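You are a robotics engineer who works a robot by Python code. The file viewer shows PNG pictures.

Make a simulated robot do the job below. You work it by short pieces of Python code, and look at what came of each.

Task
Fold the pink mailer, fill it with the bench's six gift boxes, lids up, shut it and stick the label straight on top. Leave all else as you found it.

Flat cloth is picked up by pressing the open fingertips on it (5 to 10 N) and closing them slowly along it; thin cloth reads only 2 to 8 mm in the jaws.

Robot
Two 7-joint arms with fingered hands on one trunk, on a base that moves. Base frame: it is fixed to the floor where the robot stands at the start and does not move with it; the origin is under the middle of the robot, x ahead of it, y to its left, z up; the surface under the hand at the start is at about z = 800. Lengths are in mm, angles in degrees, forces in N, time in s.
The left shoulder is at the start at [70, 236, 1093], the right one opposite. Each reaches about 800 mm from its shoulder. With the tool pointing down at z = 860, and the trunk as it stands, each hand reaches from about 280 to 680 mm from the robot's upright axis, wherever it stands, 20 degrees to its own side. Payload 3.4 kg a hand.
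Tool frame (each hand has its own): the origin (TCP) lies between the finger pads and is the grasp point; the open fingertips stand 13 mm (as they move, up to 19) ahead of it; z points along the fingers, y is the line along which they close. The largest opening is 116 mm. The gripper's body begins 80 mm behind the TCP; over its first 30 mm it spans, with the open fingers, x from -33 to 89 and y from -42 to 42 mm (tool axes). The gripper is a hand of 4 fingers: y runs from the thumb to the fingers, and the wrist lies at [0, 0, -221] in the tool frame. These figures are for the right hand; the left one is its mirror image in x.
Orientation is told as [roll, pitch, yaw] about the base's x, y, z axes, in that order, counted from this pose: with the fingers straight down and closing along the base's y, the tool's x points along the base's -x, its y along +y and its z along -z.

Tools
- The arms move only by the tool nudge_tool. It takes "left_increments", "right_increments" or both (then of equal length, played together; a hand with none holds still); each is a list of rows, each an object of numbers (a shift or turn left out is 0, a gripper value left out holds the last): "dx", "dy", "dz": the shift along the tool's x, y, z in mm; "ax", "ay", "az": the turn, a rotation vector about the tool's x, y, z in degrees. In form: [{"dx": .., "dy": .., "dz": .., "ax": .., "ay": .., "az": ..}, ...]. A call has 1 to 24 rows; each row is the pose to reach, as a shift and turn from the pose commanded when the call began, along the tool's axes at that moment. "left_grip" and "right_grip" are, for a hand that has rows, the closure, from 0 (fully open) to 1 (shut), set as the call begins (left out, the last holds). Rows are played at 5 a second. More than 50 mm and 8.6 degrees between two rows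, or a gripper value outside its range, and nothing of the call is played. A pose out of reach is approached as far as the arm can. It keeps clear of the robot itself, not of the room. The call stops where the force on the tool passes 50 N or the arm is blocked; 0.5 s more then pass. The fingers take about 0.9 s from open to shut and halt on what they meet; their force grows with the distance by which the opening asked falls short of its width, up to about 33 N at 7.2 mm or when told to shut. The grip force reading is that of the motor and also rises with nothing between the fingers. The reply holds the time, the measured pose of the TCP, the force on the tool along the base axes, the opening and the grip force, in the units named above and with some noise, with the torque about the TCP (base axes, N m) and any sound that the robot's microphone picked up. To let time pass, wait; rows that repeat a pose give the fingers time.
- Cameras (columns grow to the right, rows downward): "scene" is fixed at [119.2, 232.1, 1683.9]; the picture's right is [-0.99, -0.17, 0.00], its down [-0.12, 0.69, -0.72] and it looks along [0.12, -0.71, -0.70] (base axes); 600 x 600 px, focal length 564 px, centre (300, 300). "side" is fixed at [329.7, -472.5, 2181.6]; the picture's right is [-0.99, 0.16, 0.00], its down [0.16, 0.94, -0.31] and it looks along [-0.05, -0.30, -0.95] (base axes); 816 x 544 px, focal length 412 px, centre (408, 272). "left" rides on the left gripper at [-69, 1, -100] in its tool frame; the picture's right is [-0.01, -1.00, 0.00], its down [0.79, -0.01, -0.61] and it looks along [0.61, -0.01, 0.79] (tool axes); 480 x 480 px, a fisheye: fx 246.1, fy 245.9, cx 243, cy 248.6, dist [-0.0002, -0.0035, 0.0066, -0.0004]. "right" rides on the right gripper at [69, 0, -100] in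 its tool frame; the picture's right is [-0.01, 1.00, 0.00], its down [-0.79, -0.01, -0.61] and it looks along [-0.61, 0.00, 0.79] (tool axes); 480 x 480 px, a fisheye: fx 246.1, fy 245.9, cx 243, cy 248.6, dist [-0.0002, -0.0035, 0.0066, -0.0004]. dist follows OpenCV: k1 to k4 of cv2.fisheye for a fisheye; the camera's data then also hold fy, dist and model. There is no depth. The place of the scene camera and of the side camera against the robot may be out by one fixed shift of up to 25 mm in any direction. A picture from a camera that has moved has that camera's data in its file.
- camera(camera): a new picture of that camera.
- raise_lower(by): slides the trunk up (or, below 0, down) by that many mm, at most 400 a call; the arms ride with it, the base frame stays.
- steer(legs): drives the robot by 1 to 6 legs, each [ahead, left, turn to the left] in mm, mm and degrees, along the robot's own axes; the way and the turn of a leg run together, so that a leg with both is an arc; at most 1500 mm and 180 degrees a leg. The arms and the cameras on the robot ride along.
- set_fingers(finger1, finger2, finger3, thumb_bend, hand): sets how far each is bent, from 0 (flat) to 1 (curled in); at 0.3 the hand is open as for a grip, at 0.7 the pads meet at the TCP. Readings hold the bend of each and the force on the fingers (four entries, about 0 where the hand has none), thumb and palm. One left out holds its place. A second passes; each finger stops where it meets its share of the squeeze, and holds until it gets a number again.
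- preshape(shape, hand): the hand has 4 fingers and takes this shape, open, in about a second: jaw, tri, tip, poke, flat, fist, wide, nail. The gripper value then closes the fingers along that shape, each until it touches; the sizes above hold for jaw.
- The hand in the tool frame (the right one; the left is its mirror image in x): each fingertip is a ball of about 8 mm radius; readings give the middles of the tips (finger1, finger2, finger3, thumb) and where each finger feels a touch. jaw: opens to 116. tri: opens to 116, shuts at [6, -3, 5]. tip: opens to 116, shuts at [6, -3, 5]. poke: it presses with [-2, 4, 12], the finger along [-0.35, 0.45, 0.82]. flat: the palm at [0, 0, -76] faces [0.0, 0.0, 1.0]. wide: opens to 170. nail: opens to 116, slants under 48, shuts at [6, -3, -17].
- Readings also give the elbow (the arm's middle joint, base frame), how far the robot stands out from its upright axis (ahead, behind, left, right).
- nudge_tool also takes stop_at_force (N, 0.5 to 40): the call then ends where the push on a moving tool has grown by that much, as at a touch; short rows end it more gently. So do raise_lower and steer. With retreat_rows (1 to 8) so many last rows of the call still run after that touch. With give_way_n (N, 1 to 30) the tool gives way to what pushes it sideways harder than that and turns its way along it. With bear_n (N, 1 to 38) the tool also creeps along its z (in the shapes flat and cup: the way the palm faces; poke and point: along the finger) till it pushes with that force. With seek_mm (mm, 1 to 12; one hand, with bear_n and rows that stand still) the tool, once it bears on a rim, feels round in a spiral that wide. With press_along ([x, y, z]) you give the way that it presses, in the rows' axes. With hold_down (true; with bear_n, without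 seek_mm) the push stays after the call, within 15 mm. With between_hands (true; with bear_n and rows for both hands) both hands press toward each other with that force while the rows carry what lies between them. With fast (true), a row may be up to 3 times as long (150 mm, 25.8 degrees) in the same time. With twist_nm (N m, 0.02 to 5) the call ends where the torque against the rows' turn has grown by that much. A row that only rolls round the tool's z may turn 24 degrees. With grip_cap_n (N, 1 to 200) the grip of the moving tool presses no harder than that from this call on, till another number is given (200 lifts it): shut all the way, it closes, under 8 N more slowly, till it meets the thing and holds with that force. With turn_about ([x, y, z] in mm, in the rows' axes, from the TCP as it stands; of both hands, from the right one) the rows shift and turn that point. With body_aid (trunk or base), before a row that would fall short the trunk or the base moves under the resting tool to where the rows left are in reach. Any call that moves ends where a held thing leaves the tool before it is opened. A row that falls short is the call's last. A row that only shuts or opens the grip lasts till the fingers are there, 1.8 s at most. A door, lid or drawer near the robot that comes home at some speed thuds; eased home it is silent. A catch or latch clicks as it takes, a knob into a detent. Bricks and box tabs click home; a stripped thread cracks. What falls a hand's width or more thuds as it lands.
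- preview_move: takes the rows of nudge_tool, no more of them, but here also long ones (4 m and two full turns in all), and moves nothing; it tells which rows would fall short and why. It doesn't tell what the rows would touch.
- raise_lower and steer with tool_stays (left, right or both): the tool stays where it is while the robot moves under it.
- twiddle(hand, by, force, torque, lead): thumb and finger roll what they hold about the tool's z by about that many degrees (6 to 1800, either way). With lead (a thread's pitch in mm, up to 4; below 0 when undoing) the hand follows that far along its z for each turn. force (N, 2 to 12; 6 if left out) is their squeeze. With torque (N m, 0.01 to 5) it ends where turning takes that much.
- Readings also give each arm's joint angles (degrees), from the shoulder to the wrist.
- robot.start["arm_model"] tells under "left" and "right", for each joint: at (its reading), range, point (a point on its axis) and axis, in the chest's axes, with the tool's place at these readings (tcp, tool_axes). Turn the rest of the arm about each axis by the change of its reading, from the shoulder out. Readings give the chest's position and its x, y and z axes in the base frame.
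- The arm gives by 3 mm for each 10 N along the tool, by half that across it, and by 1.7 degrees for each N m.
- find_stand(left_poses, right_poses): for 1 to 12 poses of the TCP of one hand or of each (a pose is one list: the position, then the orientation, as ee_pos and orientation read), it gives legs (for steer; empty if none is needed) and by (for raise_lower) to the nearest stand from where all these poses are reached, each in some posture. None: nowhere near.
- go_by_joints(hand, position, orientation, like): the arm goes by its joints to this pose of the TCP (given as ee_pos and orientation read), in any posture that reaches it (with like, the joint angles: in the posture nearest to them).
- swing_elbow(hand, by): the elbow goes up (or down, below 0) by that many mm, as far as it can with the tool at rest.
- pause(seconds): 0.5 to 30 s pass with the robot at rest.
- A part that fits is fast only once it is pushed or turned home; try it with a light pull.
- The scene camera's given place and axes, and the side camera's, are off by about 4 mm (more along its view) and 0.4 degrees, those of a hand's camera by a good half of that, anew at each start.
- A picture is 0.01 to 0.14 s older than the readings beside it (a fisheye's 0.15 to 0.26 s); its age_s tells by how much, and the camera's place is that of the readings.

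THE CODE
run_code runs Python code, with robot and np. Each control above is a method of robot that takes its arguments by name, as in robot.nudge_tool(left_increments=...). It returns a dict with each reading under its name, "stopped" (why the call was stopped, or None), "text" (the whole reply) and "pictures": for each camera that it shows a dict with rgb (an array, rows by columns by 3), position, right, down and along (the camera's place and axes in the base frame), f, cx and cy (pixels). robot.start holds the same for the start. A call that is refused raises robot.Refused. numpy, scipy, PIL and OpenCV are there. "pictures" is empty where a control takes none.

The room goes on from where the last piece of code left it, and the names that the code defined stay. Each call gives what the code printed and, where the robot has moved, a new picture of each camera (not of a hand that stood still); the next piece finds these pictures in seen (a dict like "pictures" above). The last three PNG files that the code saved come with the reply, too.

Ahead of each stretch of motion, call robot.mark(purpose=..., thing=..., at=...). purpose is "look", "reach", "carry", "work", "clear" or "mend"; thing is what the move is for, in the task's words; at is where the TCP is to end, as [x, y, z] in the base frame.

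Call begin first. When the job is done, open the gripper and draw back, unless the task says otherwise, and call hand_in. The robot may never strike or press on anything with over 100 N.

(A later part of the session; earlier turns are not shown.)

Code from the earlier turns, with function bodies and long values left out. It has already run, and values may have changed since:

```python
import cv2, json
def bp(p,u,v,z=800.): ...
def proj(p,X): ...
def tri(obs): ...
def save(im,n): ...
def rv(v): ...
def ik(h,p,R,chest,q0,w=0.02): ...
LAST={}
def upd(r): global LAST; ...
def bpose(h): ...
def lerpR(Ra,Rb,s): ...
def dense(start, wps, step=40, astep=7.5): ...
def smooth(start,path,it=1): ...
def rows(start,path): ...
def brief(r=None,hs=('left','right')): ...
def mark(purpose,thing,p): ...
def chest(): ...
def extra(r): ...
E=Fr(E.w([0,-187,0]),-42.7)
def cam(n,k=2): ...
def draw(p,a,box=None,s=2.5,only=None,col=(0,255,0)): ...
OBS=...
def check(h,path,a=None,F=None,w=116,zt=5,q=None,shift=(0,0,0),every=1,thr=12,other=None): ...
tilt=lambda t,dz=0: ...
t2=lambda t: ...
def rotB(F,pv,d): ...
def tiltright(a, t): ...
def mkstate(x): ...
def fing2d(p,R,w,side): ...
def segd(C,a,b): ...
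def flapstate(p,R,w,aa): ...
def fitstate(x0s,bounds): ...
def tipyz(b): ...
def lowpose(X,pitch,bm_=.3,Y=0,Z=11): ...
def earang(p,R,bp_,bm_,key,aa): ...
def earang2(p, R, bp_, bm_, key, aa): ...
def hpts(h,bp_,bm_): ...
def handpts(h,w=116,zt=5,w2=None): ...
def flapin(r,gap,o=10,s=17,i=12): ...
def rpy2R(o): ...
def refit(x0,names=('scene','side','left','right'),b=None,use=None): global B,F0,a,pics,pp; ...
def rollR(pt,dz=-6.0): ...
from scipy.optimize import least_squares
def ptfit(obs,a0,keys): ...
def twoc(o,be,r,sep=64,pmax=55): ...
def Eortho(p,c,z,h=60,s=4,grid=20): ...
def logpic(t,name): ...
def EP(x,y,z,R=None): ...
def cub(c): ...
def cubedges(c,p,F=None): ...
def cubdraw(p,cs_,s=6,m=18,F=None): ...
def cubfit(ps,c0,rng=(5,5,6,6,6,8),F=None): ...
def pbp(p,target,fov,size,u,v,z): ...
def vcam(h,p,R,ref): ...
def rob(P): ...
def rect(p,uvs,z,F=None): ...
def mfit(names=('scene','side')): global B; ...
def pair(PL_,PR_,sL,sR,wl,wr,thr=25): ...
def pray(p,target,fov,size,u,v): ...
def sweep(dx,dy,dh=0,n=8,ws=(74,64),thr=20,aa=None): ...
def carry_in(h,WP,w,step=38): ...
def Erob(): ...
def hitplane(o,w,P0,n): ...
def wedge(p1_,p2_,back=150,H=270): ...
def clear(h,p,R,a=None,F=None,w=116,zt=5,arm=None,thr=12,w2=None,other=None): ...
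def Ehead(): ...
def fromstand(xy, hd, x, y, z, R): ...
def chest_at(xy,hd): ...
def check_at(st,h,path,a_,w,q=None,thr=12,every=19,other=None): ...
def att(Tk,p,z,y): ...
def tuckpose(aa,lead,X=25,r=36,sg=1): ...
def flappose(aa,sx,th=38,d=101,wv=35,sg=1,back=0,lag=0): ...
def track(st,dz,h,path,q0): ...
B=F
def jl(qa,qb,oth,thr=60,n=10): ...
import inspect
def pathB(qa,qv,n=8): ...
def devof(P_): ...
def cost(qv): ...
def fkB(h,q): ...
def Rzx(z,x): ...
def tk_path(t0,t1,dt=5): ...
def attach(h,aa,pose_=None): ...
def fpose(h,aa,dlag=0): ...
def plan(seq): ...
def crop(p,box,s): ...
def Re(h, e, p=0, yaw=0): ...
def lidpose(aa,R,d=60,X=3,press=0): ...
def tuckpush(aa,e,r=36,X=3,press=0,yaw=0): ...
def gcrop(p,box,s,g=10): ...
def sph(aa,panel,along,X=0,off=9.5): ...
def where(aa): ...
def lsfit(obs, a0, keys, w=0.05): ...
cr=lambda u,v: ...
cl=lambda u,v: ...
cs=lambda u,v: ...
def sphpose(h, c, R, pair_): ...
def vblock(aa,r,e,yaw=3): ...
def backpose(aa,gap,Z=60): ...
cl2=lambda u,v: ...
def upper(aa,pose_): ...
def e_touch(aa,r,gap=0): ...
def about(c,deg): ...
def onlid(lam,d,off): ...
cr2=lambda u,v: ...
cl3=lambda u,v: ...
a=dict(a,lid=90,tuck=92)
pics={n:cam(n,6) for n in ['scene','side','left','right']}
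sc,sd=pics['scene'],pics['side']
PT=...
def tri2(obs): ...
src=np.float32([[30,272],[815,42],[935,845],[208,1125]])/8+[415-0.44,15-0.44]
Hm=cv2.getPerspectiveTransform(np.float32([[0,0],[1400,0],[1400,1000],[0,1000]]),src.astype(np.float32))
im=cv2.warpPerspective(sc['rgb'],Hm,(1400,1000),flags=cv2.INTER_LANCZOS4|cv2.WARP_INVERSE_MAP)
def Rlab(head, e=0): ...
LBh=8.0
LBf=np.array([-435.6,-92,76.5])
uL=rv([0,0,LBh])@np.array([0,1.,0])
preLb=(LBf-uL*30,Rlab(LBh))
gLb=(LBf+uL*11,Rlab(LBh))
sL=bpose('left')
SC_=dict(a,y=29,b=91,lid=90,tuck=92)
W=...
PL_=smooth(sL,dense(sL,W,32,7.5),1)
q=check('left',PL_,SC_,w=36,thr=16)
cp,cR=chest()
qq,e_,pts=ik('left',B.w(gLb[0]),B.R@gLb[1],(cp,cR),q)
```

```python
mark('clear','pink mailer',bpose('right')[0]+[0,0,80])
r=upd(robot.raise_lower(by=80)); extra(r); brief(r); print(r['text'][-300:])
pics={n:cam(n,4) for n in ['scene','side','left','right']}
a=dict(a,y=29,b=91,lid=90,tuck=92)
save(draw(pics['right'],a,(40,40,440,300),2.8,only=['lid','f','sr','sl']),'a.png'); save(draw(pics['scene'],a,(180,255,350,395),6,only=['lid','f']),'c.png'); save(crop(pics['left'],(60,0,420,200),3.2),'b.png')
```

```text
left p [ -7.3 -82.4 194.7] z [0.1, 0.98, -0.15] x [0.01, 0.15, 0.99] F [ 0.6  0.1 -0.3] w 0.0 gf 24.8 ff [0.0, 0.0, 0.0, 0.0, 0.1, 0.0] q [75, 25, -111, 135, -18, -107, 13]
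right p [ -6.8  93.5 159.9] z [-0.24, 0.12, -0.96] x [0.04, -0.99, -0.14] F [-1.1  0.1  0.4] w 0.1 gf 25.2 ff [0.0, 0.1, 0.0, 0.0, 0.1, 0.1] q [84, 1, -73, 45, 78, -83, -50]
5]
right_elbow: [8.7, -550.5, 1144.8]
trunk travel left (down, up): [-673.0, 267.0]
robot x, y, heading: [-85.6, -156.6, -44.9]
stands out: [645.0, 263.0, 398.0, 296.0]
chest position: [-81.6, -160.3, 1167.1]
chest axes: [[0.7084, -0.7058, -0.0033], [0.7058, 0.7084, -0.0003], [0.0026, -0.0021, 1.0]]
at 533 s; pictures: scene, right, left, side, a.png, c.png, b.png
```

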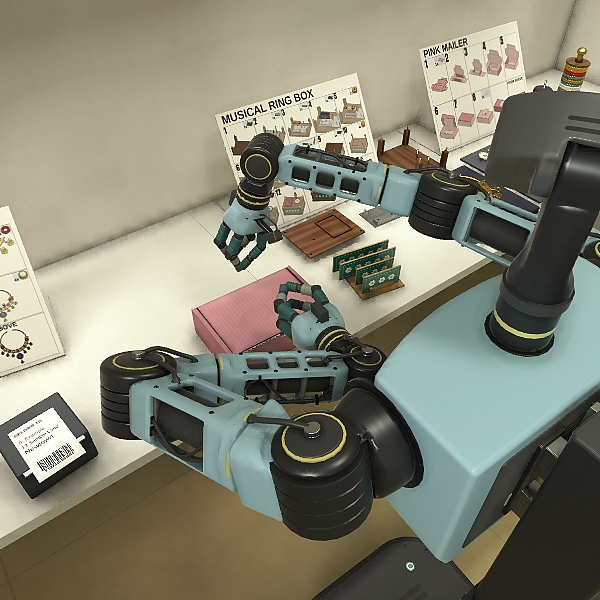

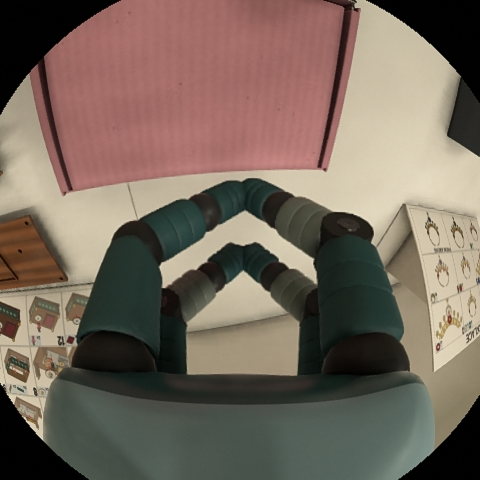

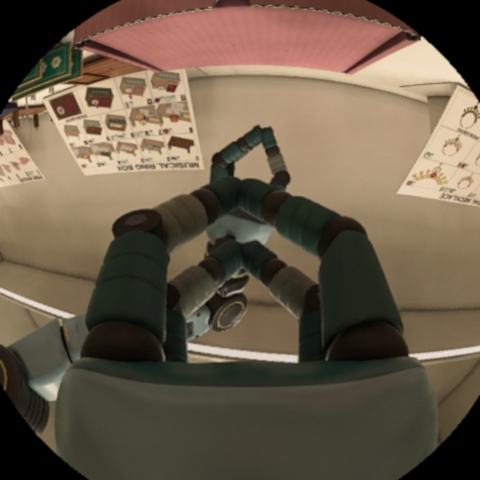

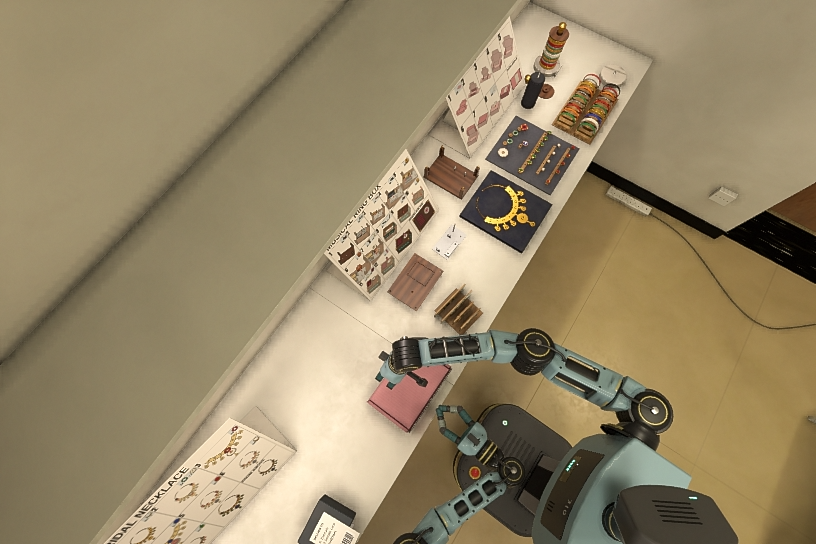

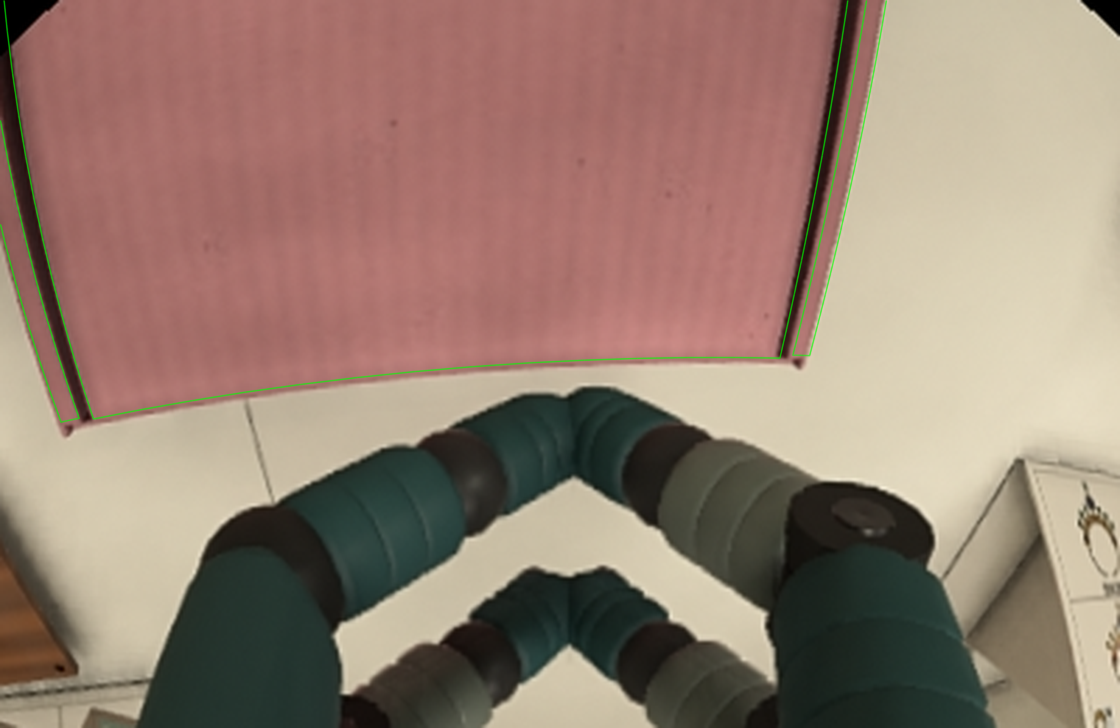

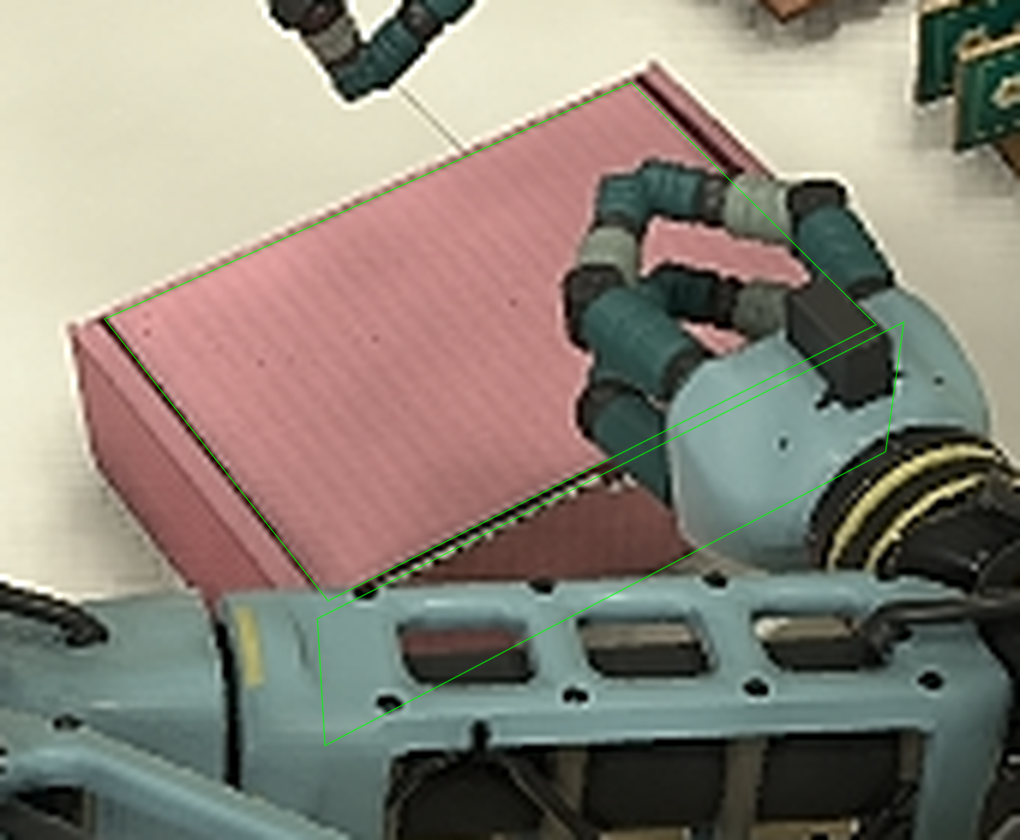

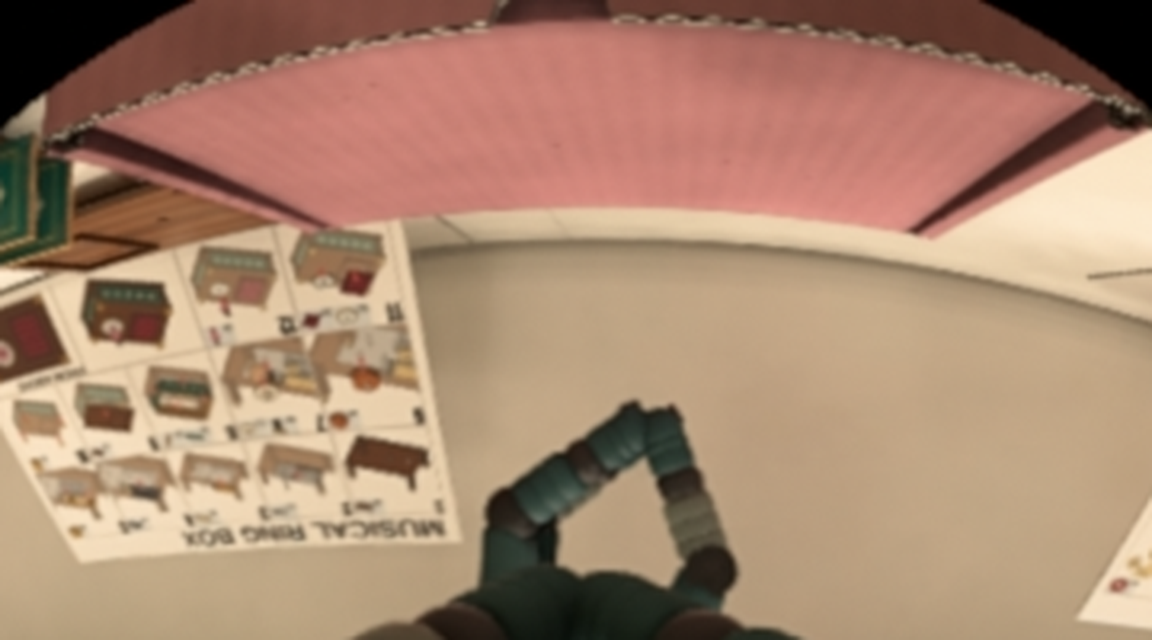

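```python
sL=bpose('left')
W=[(np.array([-110,-94,160.]),lerpR(sL[1],preLb[1],0.28)),(np.array([-240,-104,112.]),lerpR(sL[1],preLb[1],0.66)),(np.array([-345,-128,84.]),lerpR(sL[1],preLb[1],0.92)),(np.array([-405,-134,77.]),preLb[1]),preLb]
PL_=smooth(sL,dense(sL,W,36,7.5),1); print(len(PL_))
q=check('left',PL_,a,w=36,thr=16,every=3)
pv=robot.preview_move(left_increments=rows(sL,PL_+[gLb]))['text']; print(pv[:200])
if pv.startswith('every row'):
    mark('reach','label',preLb[0])
    r=upd(robot.nudge_tool(left_increments=rows(sL,PL_),left_grip=1-34/116)); extra(r); brief(r); cmdL=PL_[-1]
    pics={n:cam(n,4) for n in ['scene','side','left','right']}
    save(gcrop(pics['left'],(100,80,400,330),4,20),'a.png')
```

```text
16
0 [-33. -85. 186.] [77, 28, -115, 136, -18, -107, 9]  {}
3 [-110.  -94.  160.] [83, 39, -130, 141, -24, -107, 0]  {}
6 [-188. -100.  131.] [86, 50, -145, 141, -36, -103, -13]  {}
9 [-266. -110.  105.] [78, 70, -145, 136, -54, -91, -29]  {}
12 [-346. -127.   85.] [74, 84, -145, 127, -67, -83, -35]  {}
15 [-431. -122.   76.] [75, 93, -143, 116, -75, -73, -28]  {}
every row is in reach
left fingertips at the last pose, as now bent (base frame): [[563.0, -133.0, 872.0], [539.0, -162.0, 874.0], [539.0, -163.0, 883.0], [560.0, -132.0, 881.0]]
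left p [-432.8 -121.8   79.8] z [-0.14, 0.99, -0.0] x [0.99, 0.14, -0.0] F [ 0.6  0.3 -0.2] w 32.0 gf 0.1 ff [0.0, 0.0, 0.0, 0.0, 0.0, 0.1] q [57, 94, -125, 116, -75, -73, -28]
right p [ -7.6  91.9 160.3] z [-0.23, 0.13, -0.96] x [0.04, -0.99, -0.14] F [ 0.4  0.6 -0.2] w 0.1 gf 24.9 ff [0.1, 0.0, 0.0, 0.1, 0.0, 0.0] q [84, 1, -73, 46, 78, -83, -51]
at 537 s; pictures: scene, left, side, a.png
```

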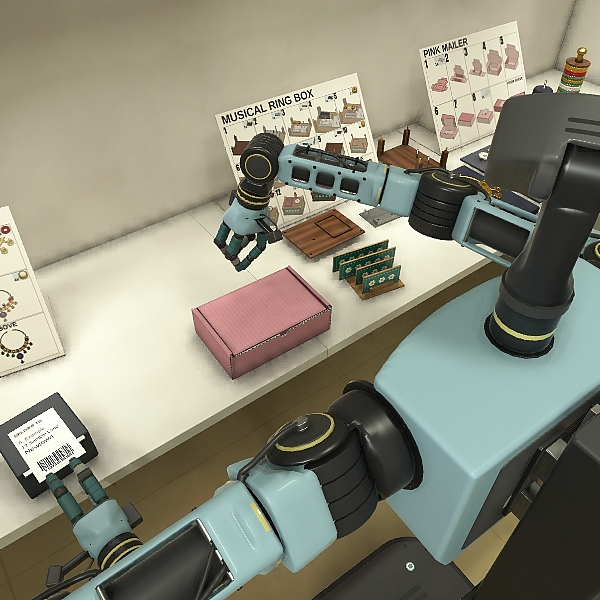

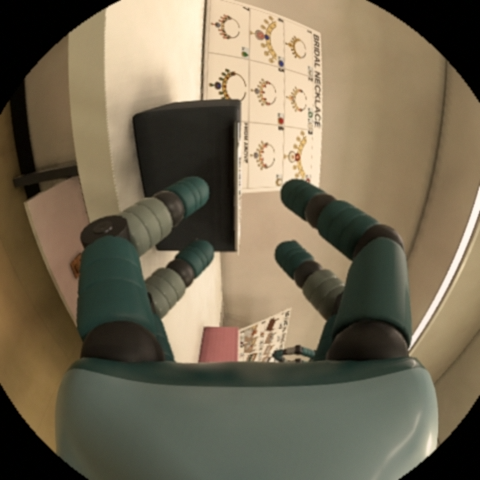

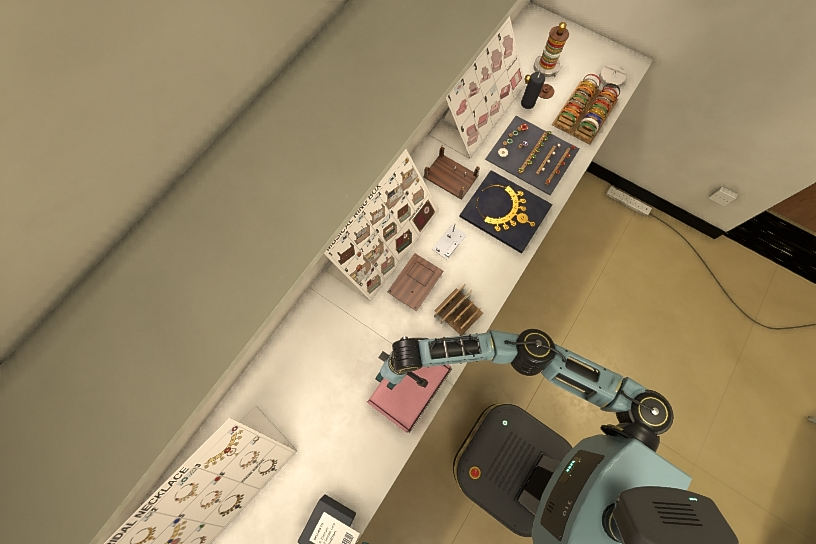

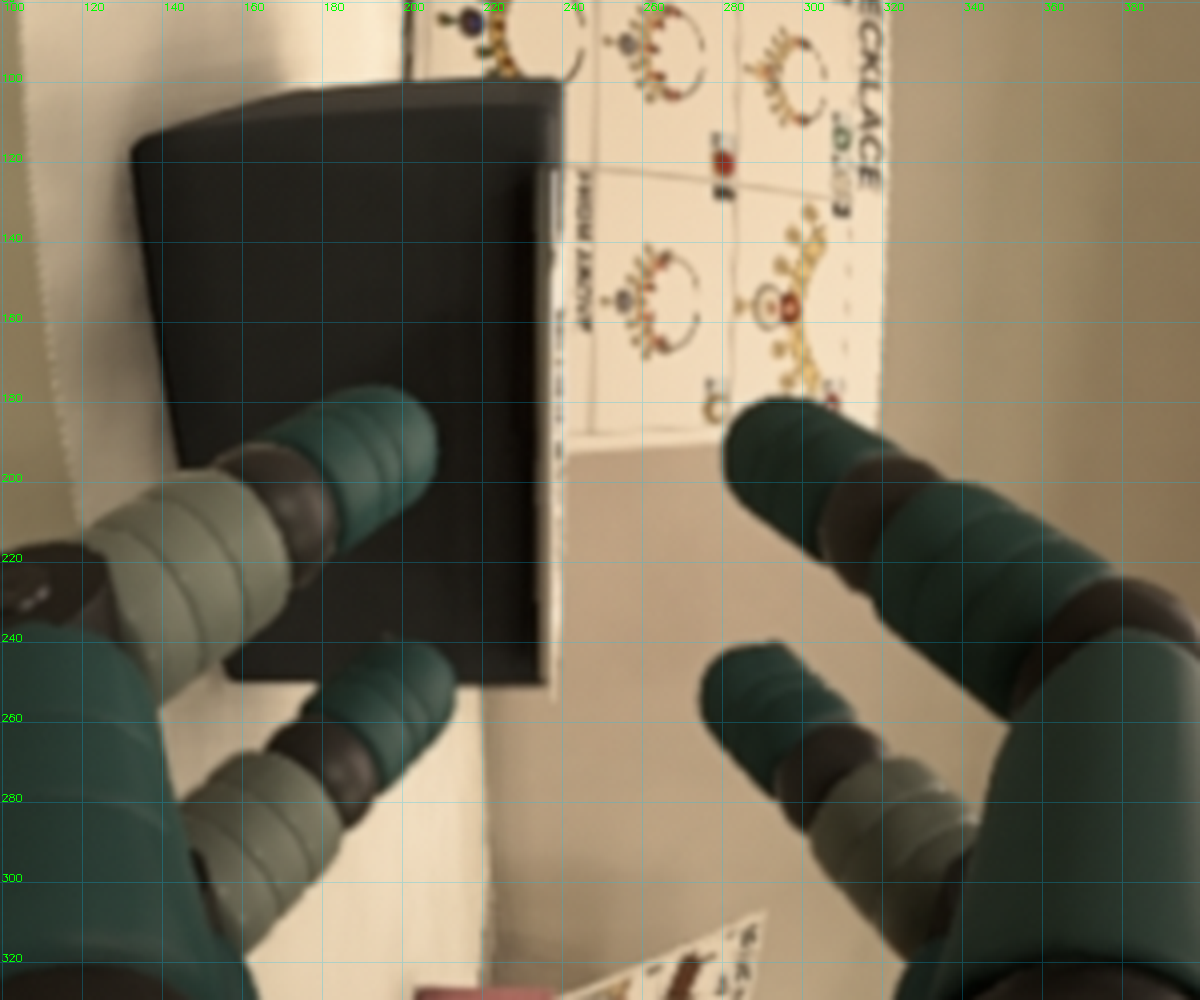

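```python
lf=pics['left']; sc=pics['scene']; sd=pics['side']
X,e=tri2([(lf,(237.6,254.5)),(sc,(85.8,451.6)),(sd,(359.4,532.7))]); print('FR',B.l(X).round(1),e.round(1))
X,e=tri2([(lf,(237.6,254.5)),(sc,(85.8,451.6))]); print('FR',B.l(X).round(1),e.round(1))
p,R=bpose('left')
for nm,pt in dict(FR=(-394.5,-86.4,76),FL=(-470.7,-97.5,76),BL=(-486.1,15.5,77),BR=(-409.9,26.6,77),PtFR=(-378.3,-51.1,76),PbFR=(-378.3,-50.6,1.4)).items(): print(nm,proj(lf,B.w(pt)[None])[0].round(1),proj(lf,B.w(np.array(pt)-[3,0,0])[None])[0].round(1),(R.T@(np.array(pt)-p)).round(1))
im=gcrop(sc,(20,430,130,530),9)
for t in LAST['left_fingertips']:
    uv=proj(sc,B.w(p+R@np.array(t))[None])[0]; cv2.circle(im,(int((uv[0]+.5-20)*9),int((uv[1]+.5-430)*9)),int(8*564/850*9),(255,0,0),1)
save(im,'a.png'); save(gcrop(sc,(180,255,350,395),6),'c.png'); save(gcrop(lf,(200,90,280,270),6),'b.png')
```

```text
FR [-395.1  -85.9   75.1] [-0.1  0.3 -0.6 -0.1 -0.2 -0. ]
FR [-395.1  -85.7   75.1] [-0.1  0.2 -0.6 -0.1]
FR [238.8 255.9] [238.8 252.2] [42.8  3.7 29.7]
FL [238.8 144.6] [238.8 139.2] [-34.2   3.7  29.3]
BL [242.4 118.4] [242.5 115.5] [-33.8   2.5 143.3]
BR [241.9 189.1] [241.9 186.5] [ 43.2   2.5 143.8]
PtFR [239.6 250.5] [239.6 247.4] [63.7  3.7 62.4]
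PbFR [156.  249.2] [155.4 246.3] [63.8 78.3 63.1]
at 537 s; pictures: a.png, c.png, b.png
```

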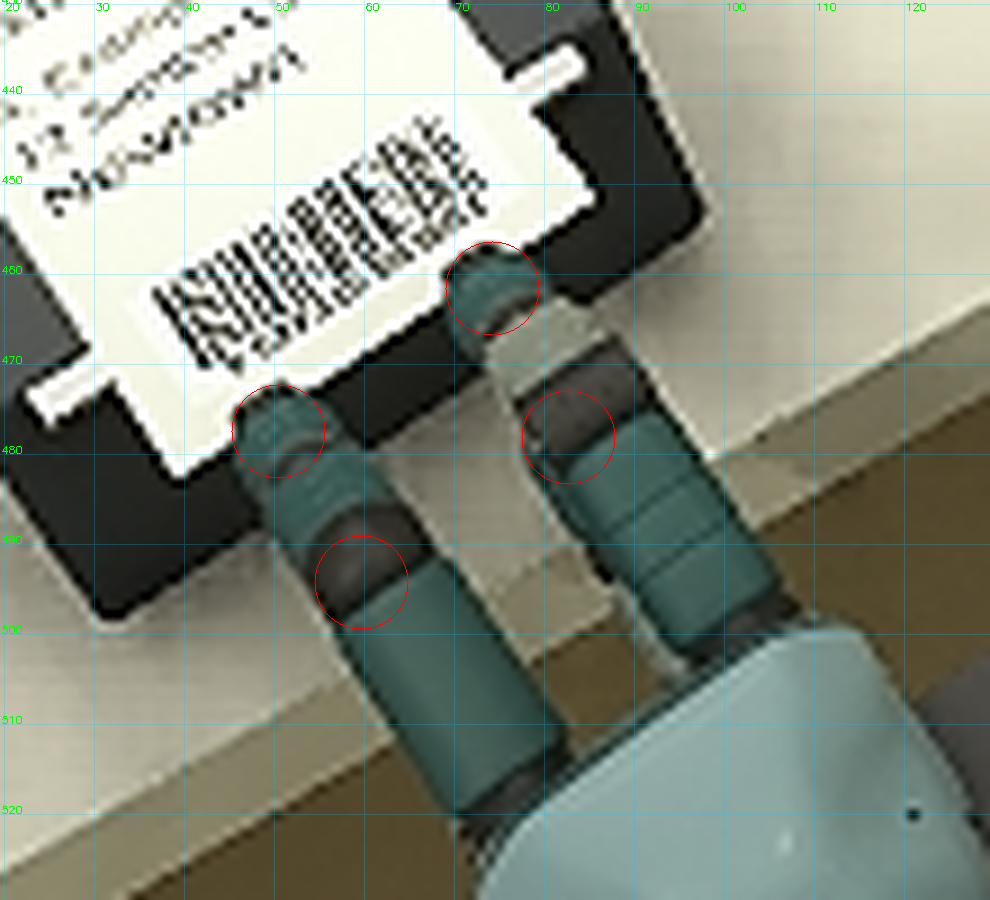

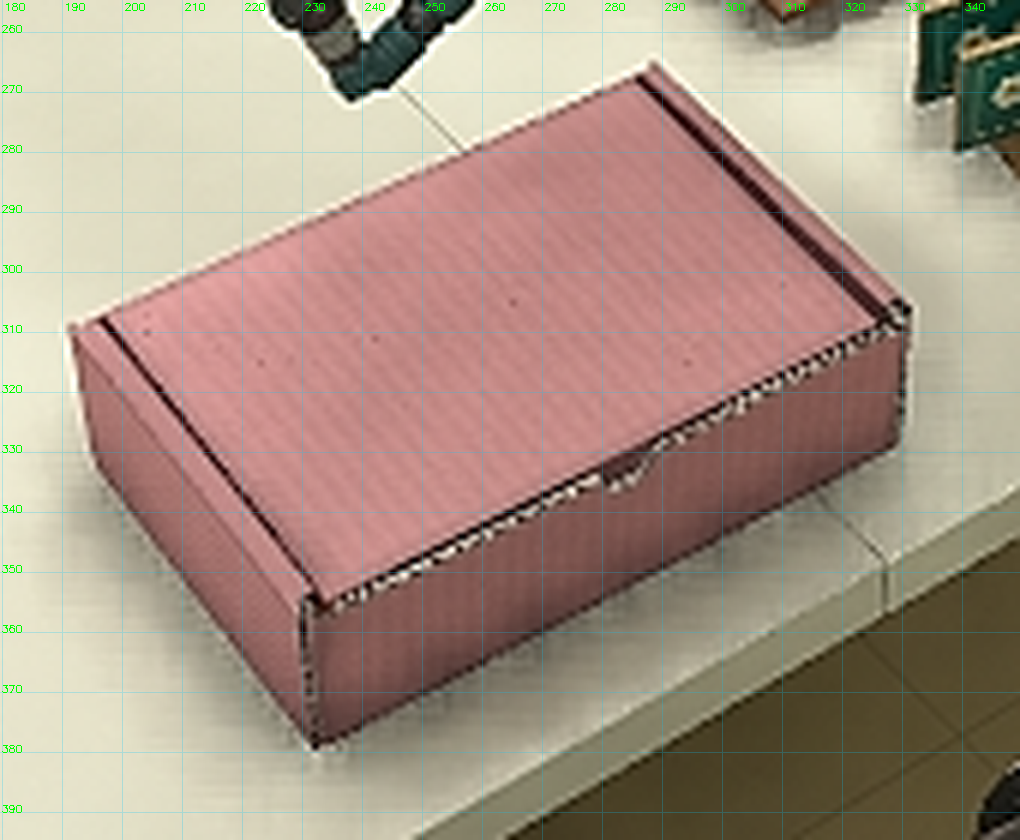

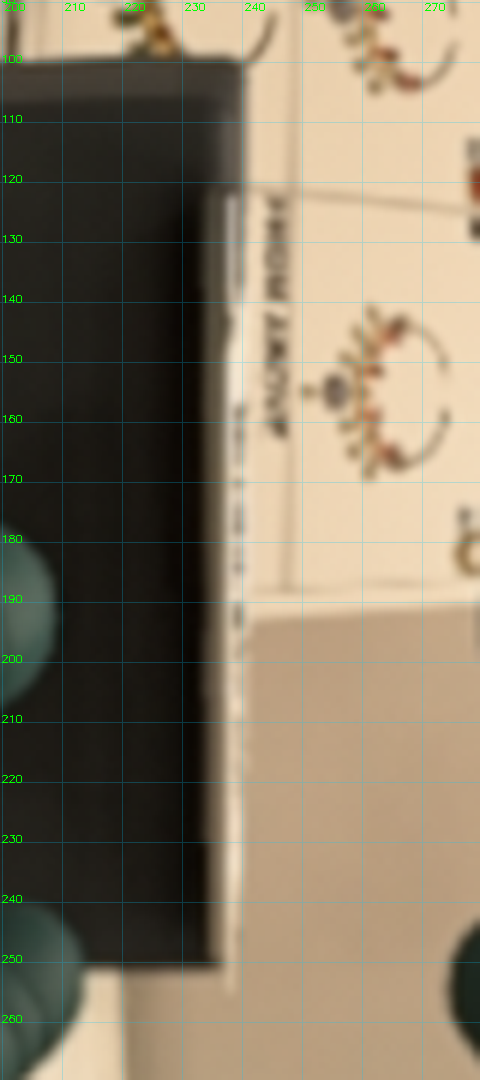

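```python
p,R=bpose('left'); mark('reach','label',p+R@[4,4.3,39])
r=upd(robot.nudge_tool(left_increments=[dict(dx=2.5,dy=3,dz=12),dict(dx=4,dy=4.3,dz=25),dict(dx=4,dy=4.3,dz=34),dict(dx=4,dy=4.3,dz=39)],stop_at_force=4)); extra(r); brief(r,['left'])
lf=cam('left',3); save(gcrop(lf,(160,90,330,300),5,20),'a.png')
if not r['stopped']:
    r=upd(robot.nudge_tool(left_increments=[{'dx':0}]*2,left_grip=1,grip_cap_n=15)); extra(r); brief(r,['left']); print(LAST['left_fingertips'])
pics={n:cam(n,4) for n in ['scene','side','left']}
save(gcrop(pics['left'],(160,90,330,300),5,20),'b.png'); save(gcrop(pics['scene'],(0,380,130,520),7),'c.png')
```

```text
left p [-433.9  -82.6   74.6] z [-0.14, 0.99, -0.0] x [0.99, 0.14, -0.0] F [ 0.5 -0.1  0. ] w 32.0 gf 0.0 ff [0.0, 0.0, 0.0, 0.1, 0.0, 0.0] q [58, 89, -122, 112, -71, -70, -28]
  >> left_touch: [[-19.1, -0.7, 2.8], [17.5, -0.4, 3.4], [18.5, -0.3, 4.4], [-18.0, -0.4, 4.3]]
left p [-434.7  -82.    74.7] z [-0.14, 0.99, -0.0] x [0.99, 0.14, -0.0] F [0.2 1.1 1.2] w 0.0 gf 15.1 ff [11.7, 14.0, 14.3, 0.0, 12.6, 0.0] q [58, 89, -122, 112, -71, -70, -28]
[[-18.8, 6.0, 4.6], [19.0, 4.9, 5.3], [18.9, -5.6, 4.9], [-17.6, -5.2, 4.0]]
at 541 s; pictures: scene, left, side, a.png, b.png, c.png
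```

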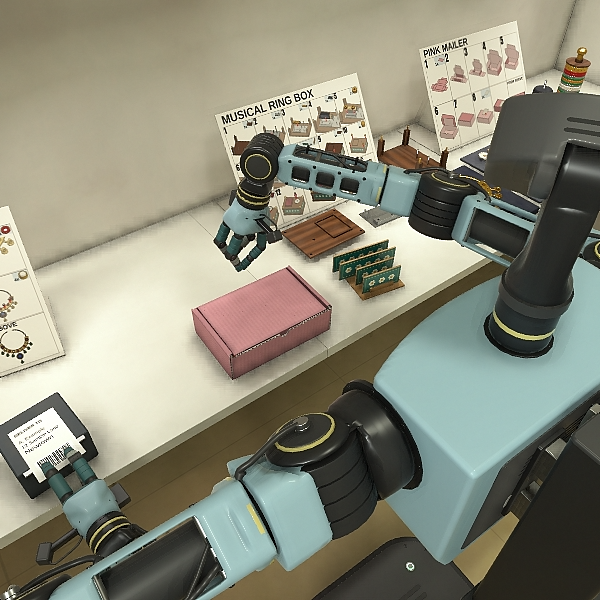

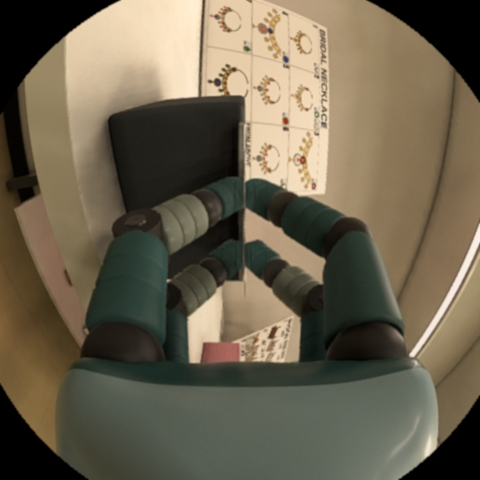

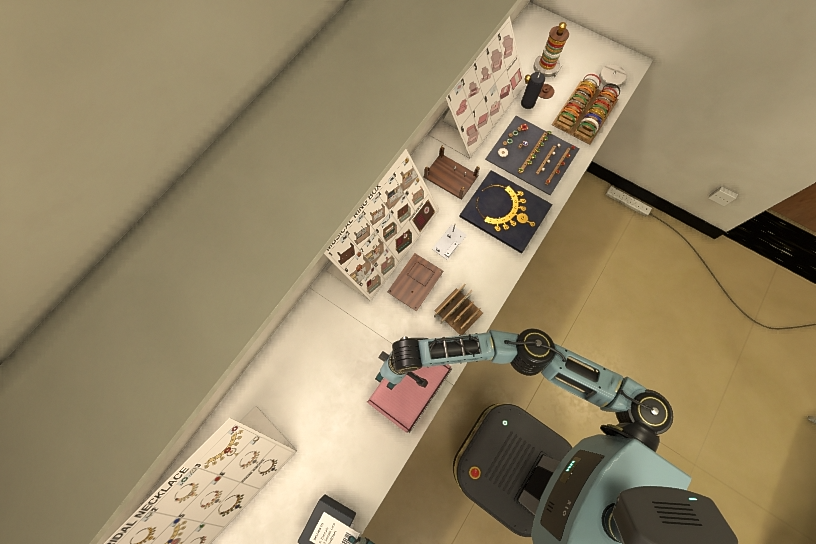

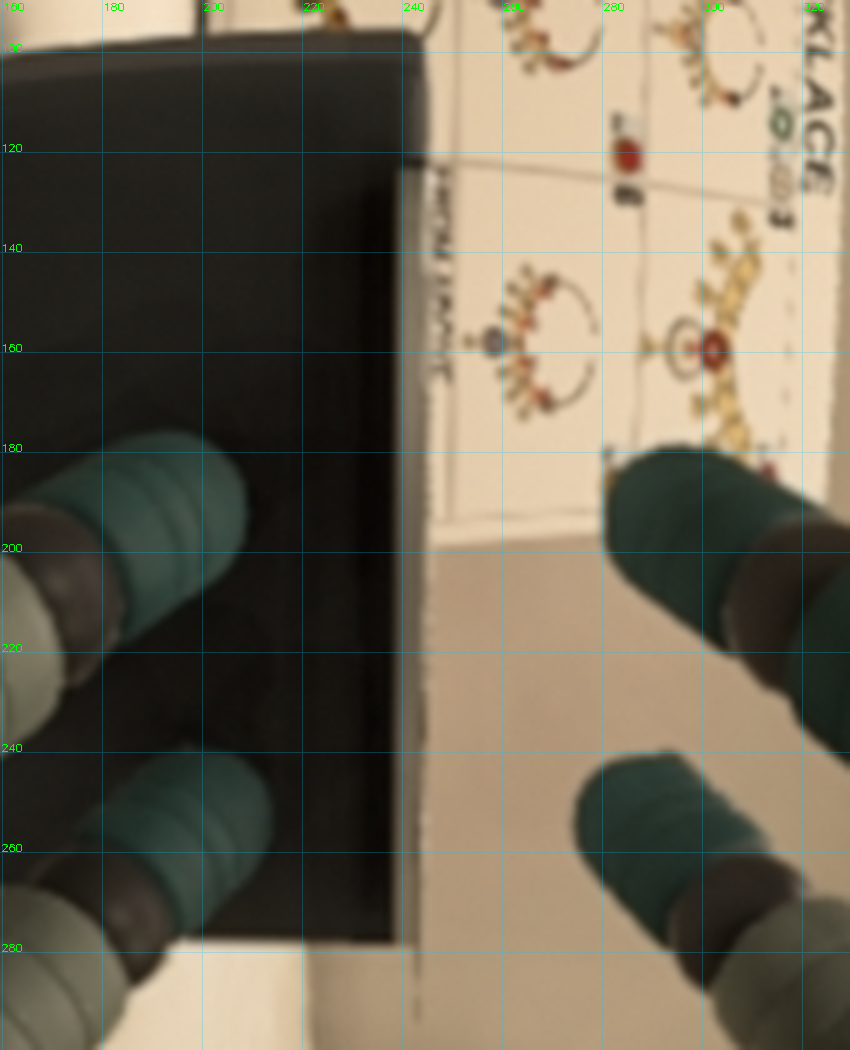

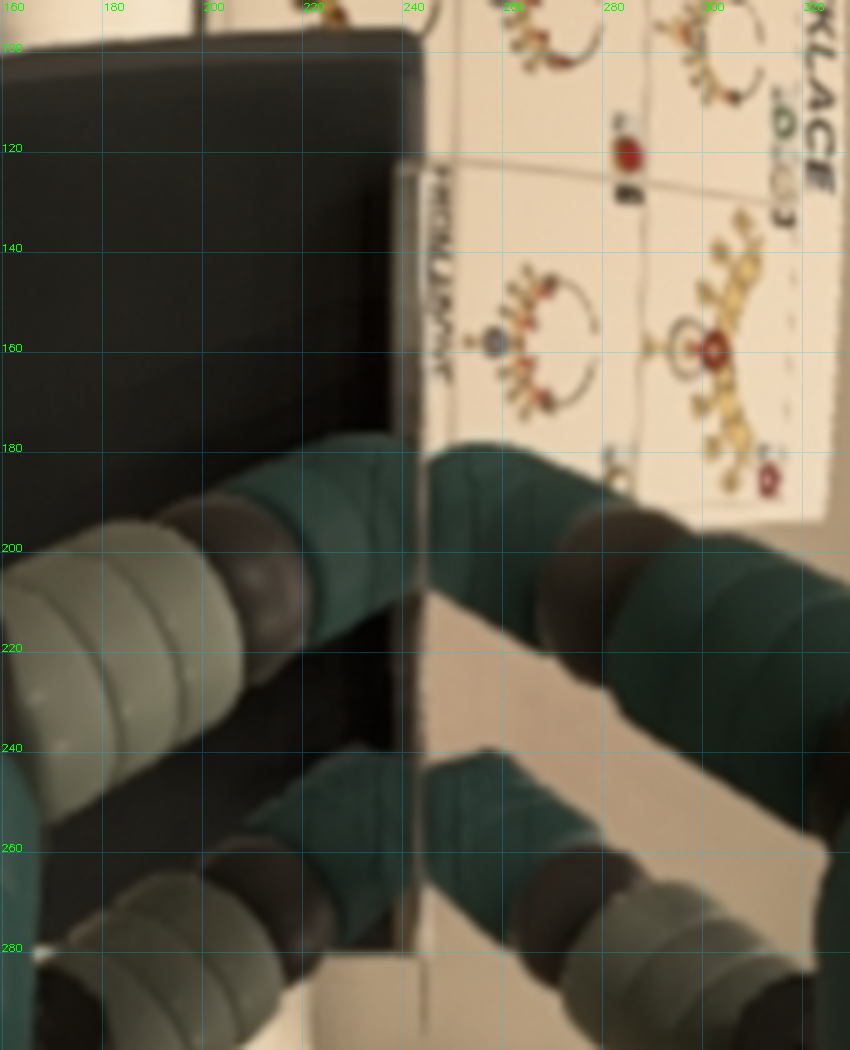

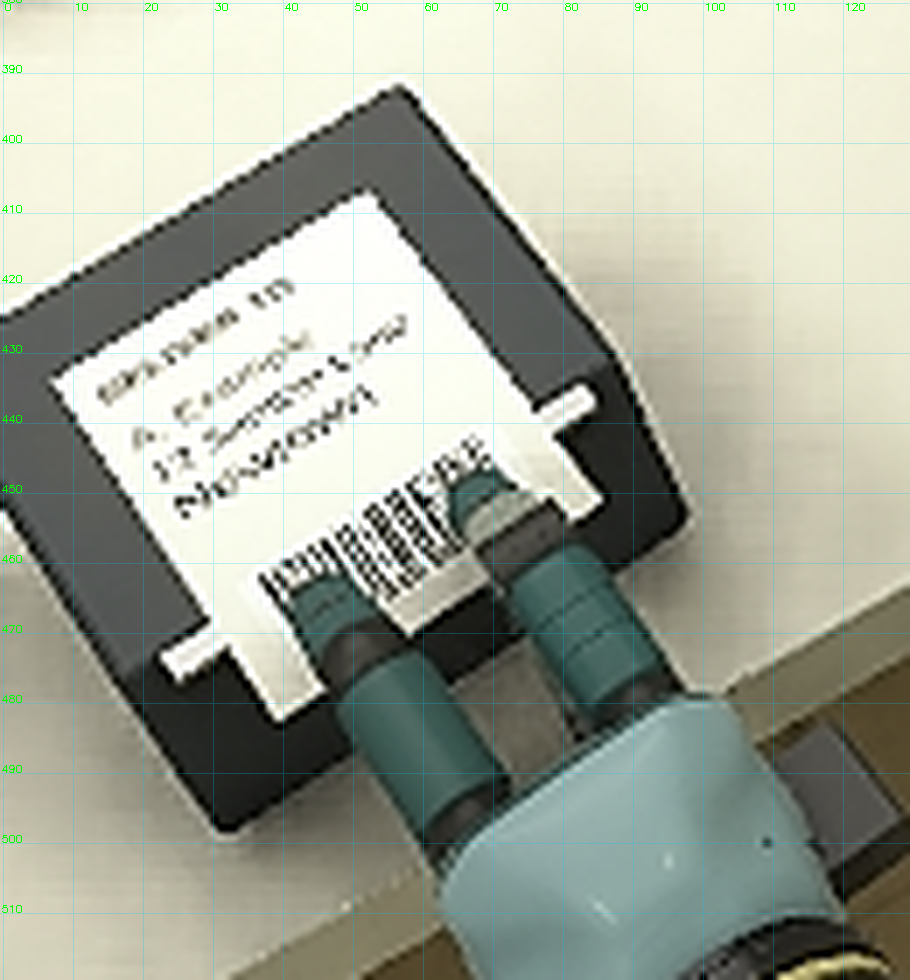

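```python
LAB0=bpose('left')
# label corners in the left tool frame, as pinched
LC=np.array([LAB0[1].T@(np.array(c)-LAB0[0]) for c in ((-395.0,-86,75.2),(-471.2,-97.1,75.2),(-486.4,15.8,76),(-410.2,26.9,76))]); print(LC.round(1))
p,R=LAB0; mark('carry','label',p+R@[0,-22,-9])
r=upd(robot.nudge_tool(left_increments=[dict(dy=-2,dz=-1),dict(dy=-5,dz=-2.5),dict(dy=-9,dz=-4),dict(dy=-15,dz=-6.5),dict(dy=-22,dz=-9)],stop_at_force=6)); extra(r); brief(r,['left'])
pics={n:cam(n,4) for n in ['scene','side','left']}
save(gcrop(pics['left'],(140,70,330,310),4.5,20),'b.png'); save(gcrop(pics['scene'],(0,380,130,520),7),'c.png')
```

```text
[[ 38.7  -0.6  -9.4]
 [-38.3  -0.4 -10. ]
 [-37.9  -1.4 103.9]
 [ 39.1  -1.6 104.5]]
  >> left_touch: [[-19.1, -0.3, 3.7], [18.0, 0.2, 4.0], [18.7, -0.8, 5.2], [-17.7, 0.3, 4.3]]
left p [-432.   -91.8   95.2] z [-0.14, 0.99, -0.0] x [0.99, 0.14, -0.01] F [-0.6  0.1  0. ] w 0.0 gf 15.0 ff [12.7, 14.5, 14.7, 0.0, 12.7, 0.0] q [59, 94, -120, 117, -72, -68, -30]
at 543 s; pictures: scene, left, side, b.png, c.png
```

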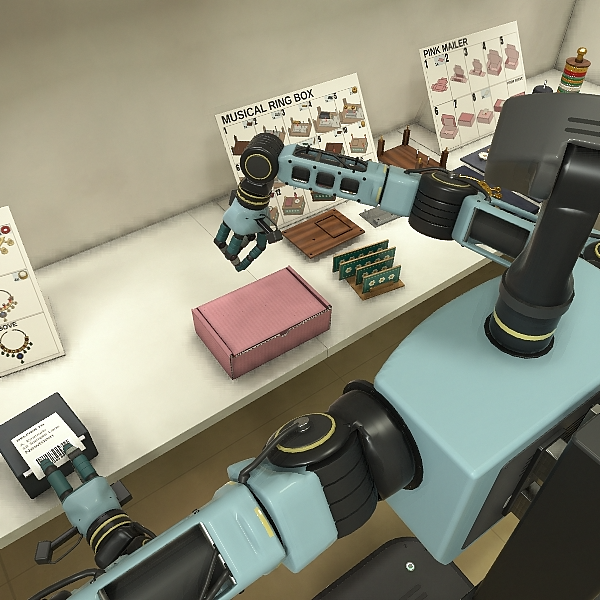

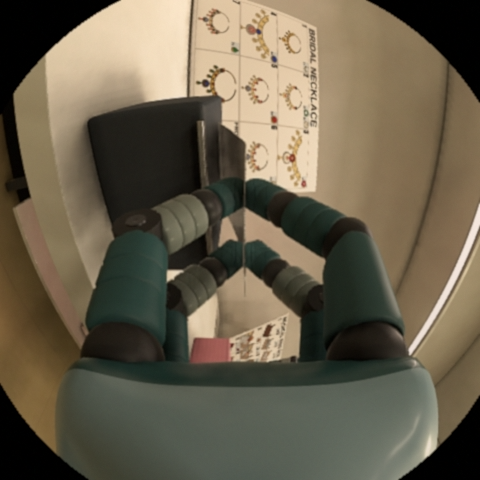

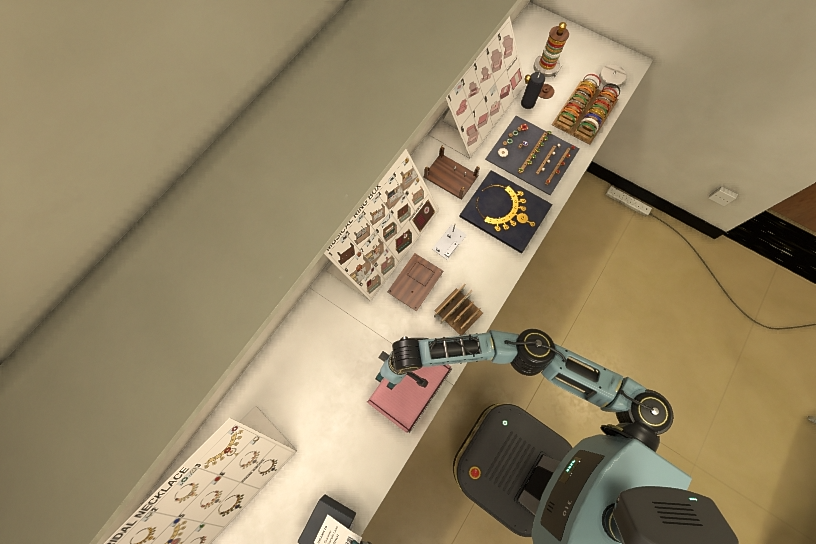

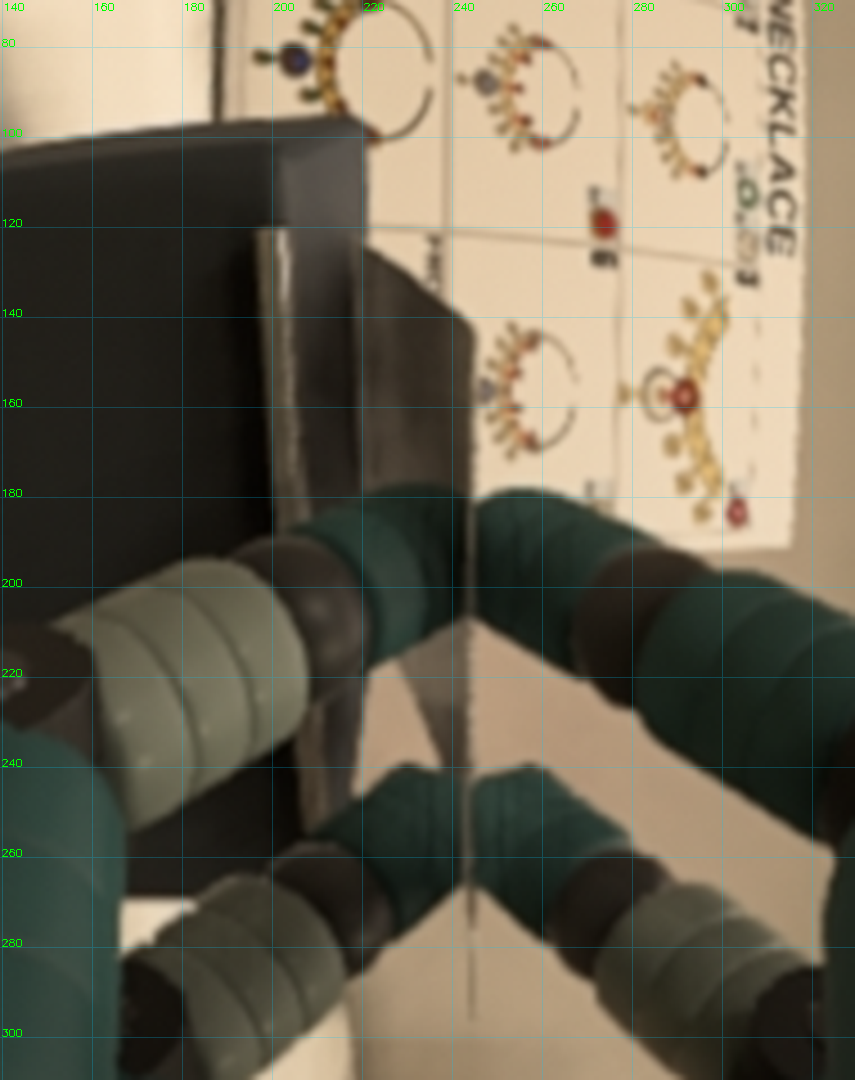

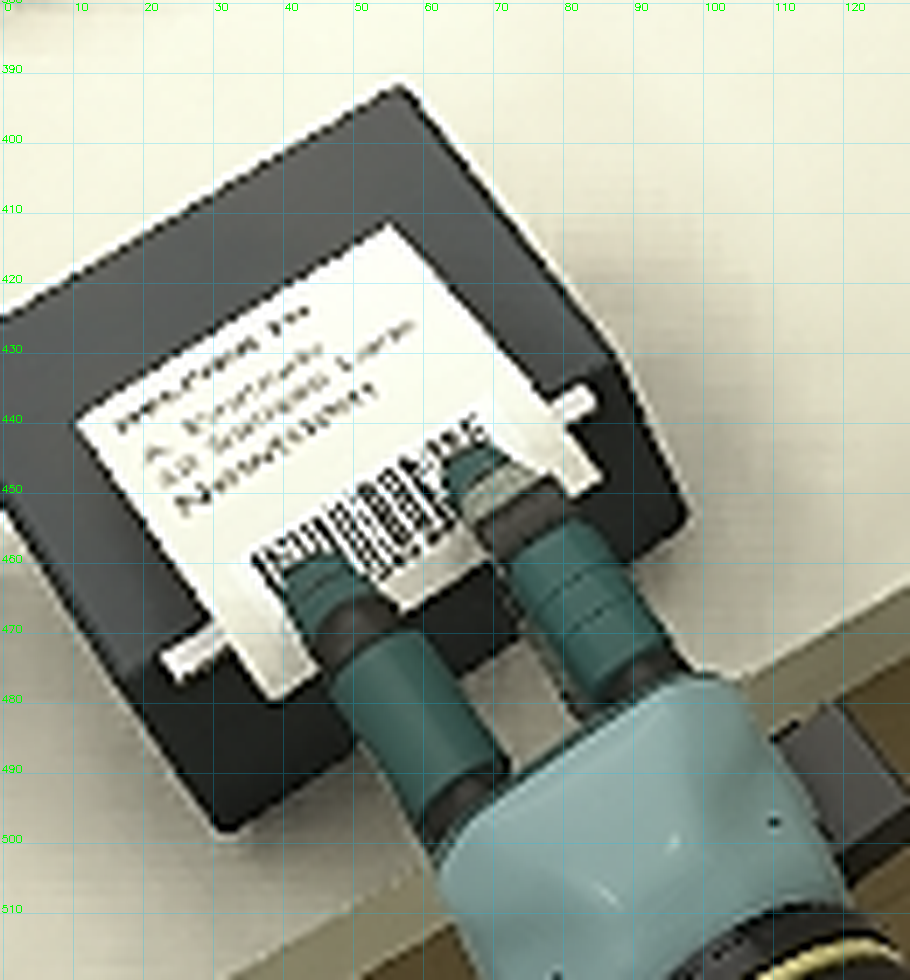

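```python
sL=bpose('left')
W=[(np.array([-428,-98,135.]),Rlab(8)),(np.array([-400,-96,178.]),Rlab(6.5)),(np.array([-320,-78,192.]),Rlab(3)),(np.array([-215,-55,190.]),Rlab(0))]
PL_=smooth(sL,dense(sL,W,22,7.5),1); print(len(PL_))
q=check('left',PL_,a,w=0,thr=16,every=4)
pv=robot.preview_move(left_increments=rows(sL,PL_))['text']; print(pv[:200])
if pv.startswith('every row'):
    mark('carry','label',PL_[-1][0])
    r=upd(robot.nudge_tool(left_increments=rows(sL,PL_))); extra(r); brief(r,['left']); cmdL=PL_[-1]
    pics={n:cam(n,4) for n in ['scene','side','left','right']}
    save(gcrop(pics['left'],(100,60,330,310),4.2,20),'b.png'); save(gcrop(pics['scene'],(80,270,240,420),6),'c.png'); save(gcrop(pics['side'],(330,410,430,510),9),'a.png')
```

```text
14
0 [-430.  -95.  115.] [59, 98, -119, 121, -71, -65, -32]  {'fing-printer': 13, 'tip-printer': 15}
4 [-397.  -95.  175.] [61, 107, -113, 135, -67, -57, -41]  {}
8 [-320.  -78.  191.] [63, 98, -111, 142, -57, -62, -55]  {}
9 [-299.  -73.  192.] [62, 94, -110, 142, -55, -65, -58] ERR 0.9 {}
10 [-278.  -69.  191.] [60, 89, -108, 142, -53, -68, -61] ERR 1.7 {}
11 [-257.  -64.  191.] [58, 84, -105, 142, -51, -71, -64] ERR 1.4 {}
12 [-236.  -60.  190.] [59, 80, -105, 142, -48, -73, -68]  {}
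13 [-215.  -55.  190.] [59, 75, -104, 141, -47, -76, -70]  {}
every row is in reach
left fingertips at the last pose, as now bent (base frame): [[426.0, -311.0, 986.0], [400.0, -339.0, 987.0], [400.0, -339.0, 998.0], [425.0, -312.0, 997.0]]
  >> left_touch: [[-20.1, 0.0, 3.8], [18.9, 0.5, 3.3], [20.1, -1.5, 5.3], [-19.0, 0.2, 4.3]]
left p [-214.3  -55.5  191.4] z [-0.0, 1.0, -0.0] x [1.0, 0.0, 0.01] F [-0.1  0.2 -0.6] w 0.0 gf 15.5 ff [12.4, 14.9, 15.1, 0.0, 12.5, 0.1] q [62, 75, -108, 142, -47, -77, -69]
at 546 s; pictures: scene, left, side, b.png, c.png, a.png
```

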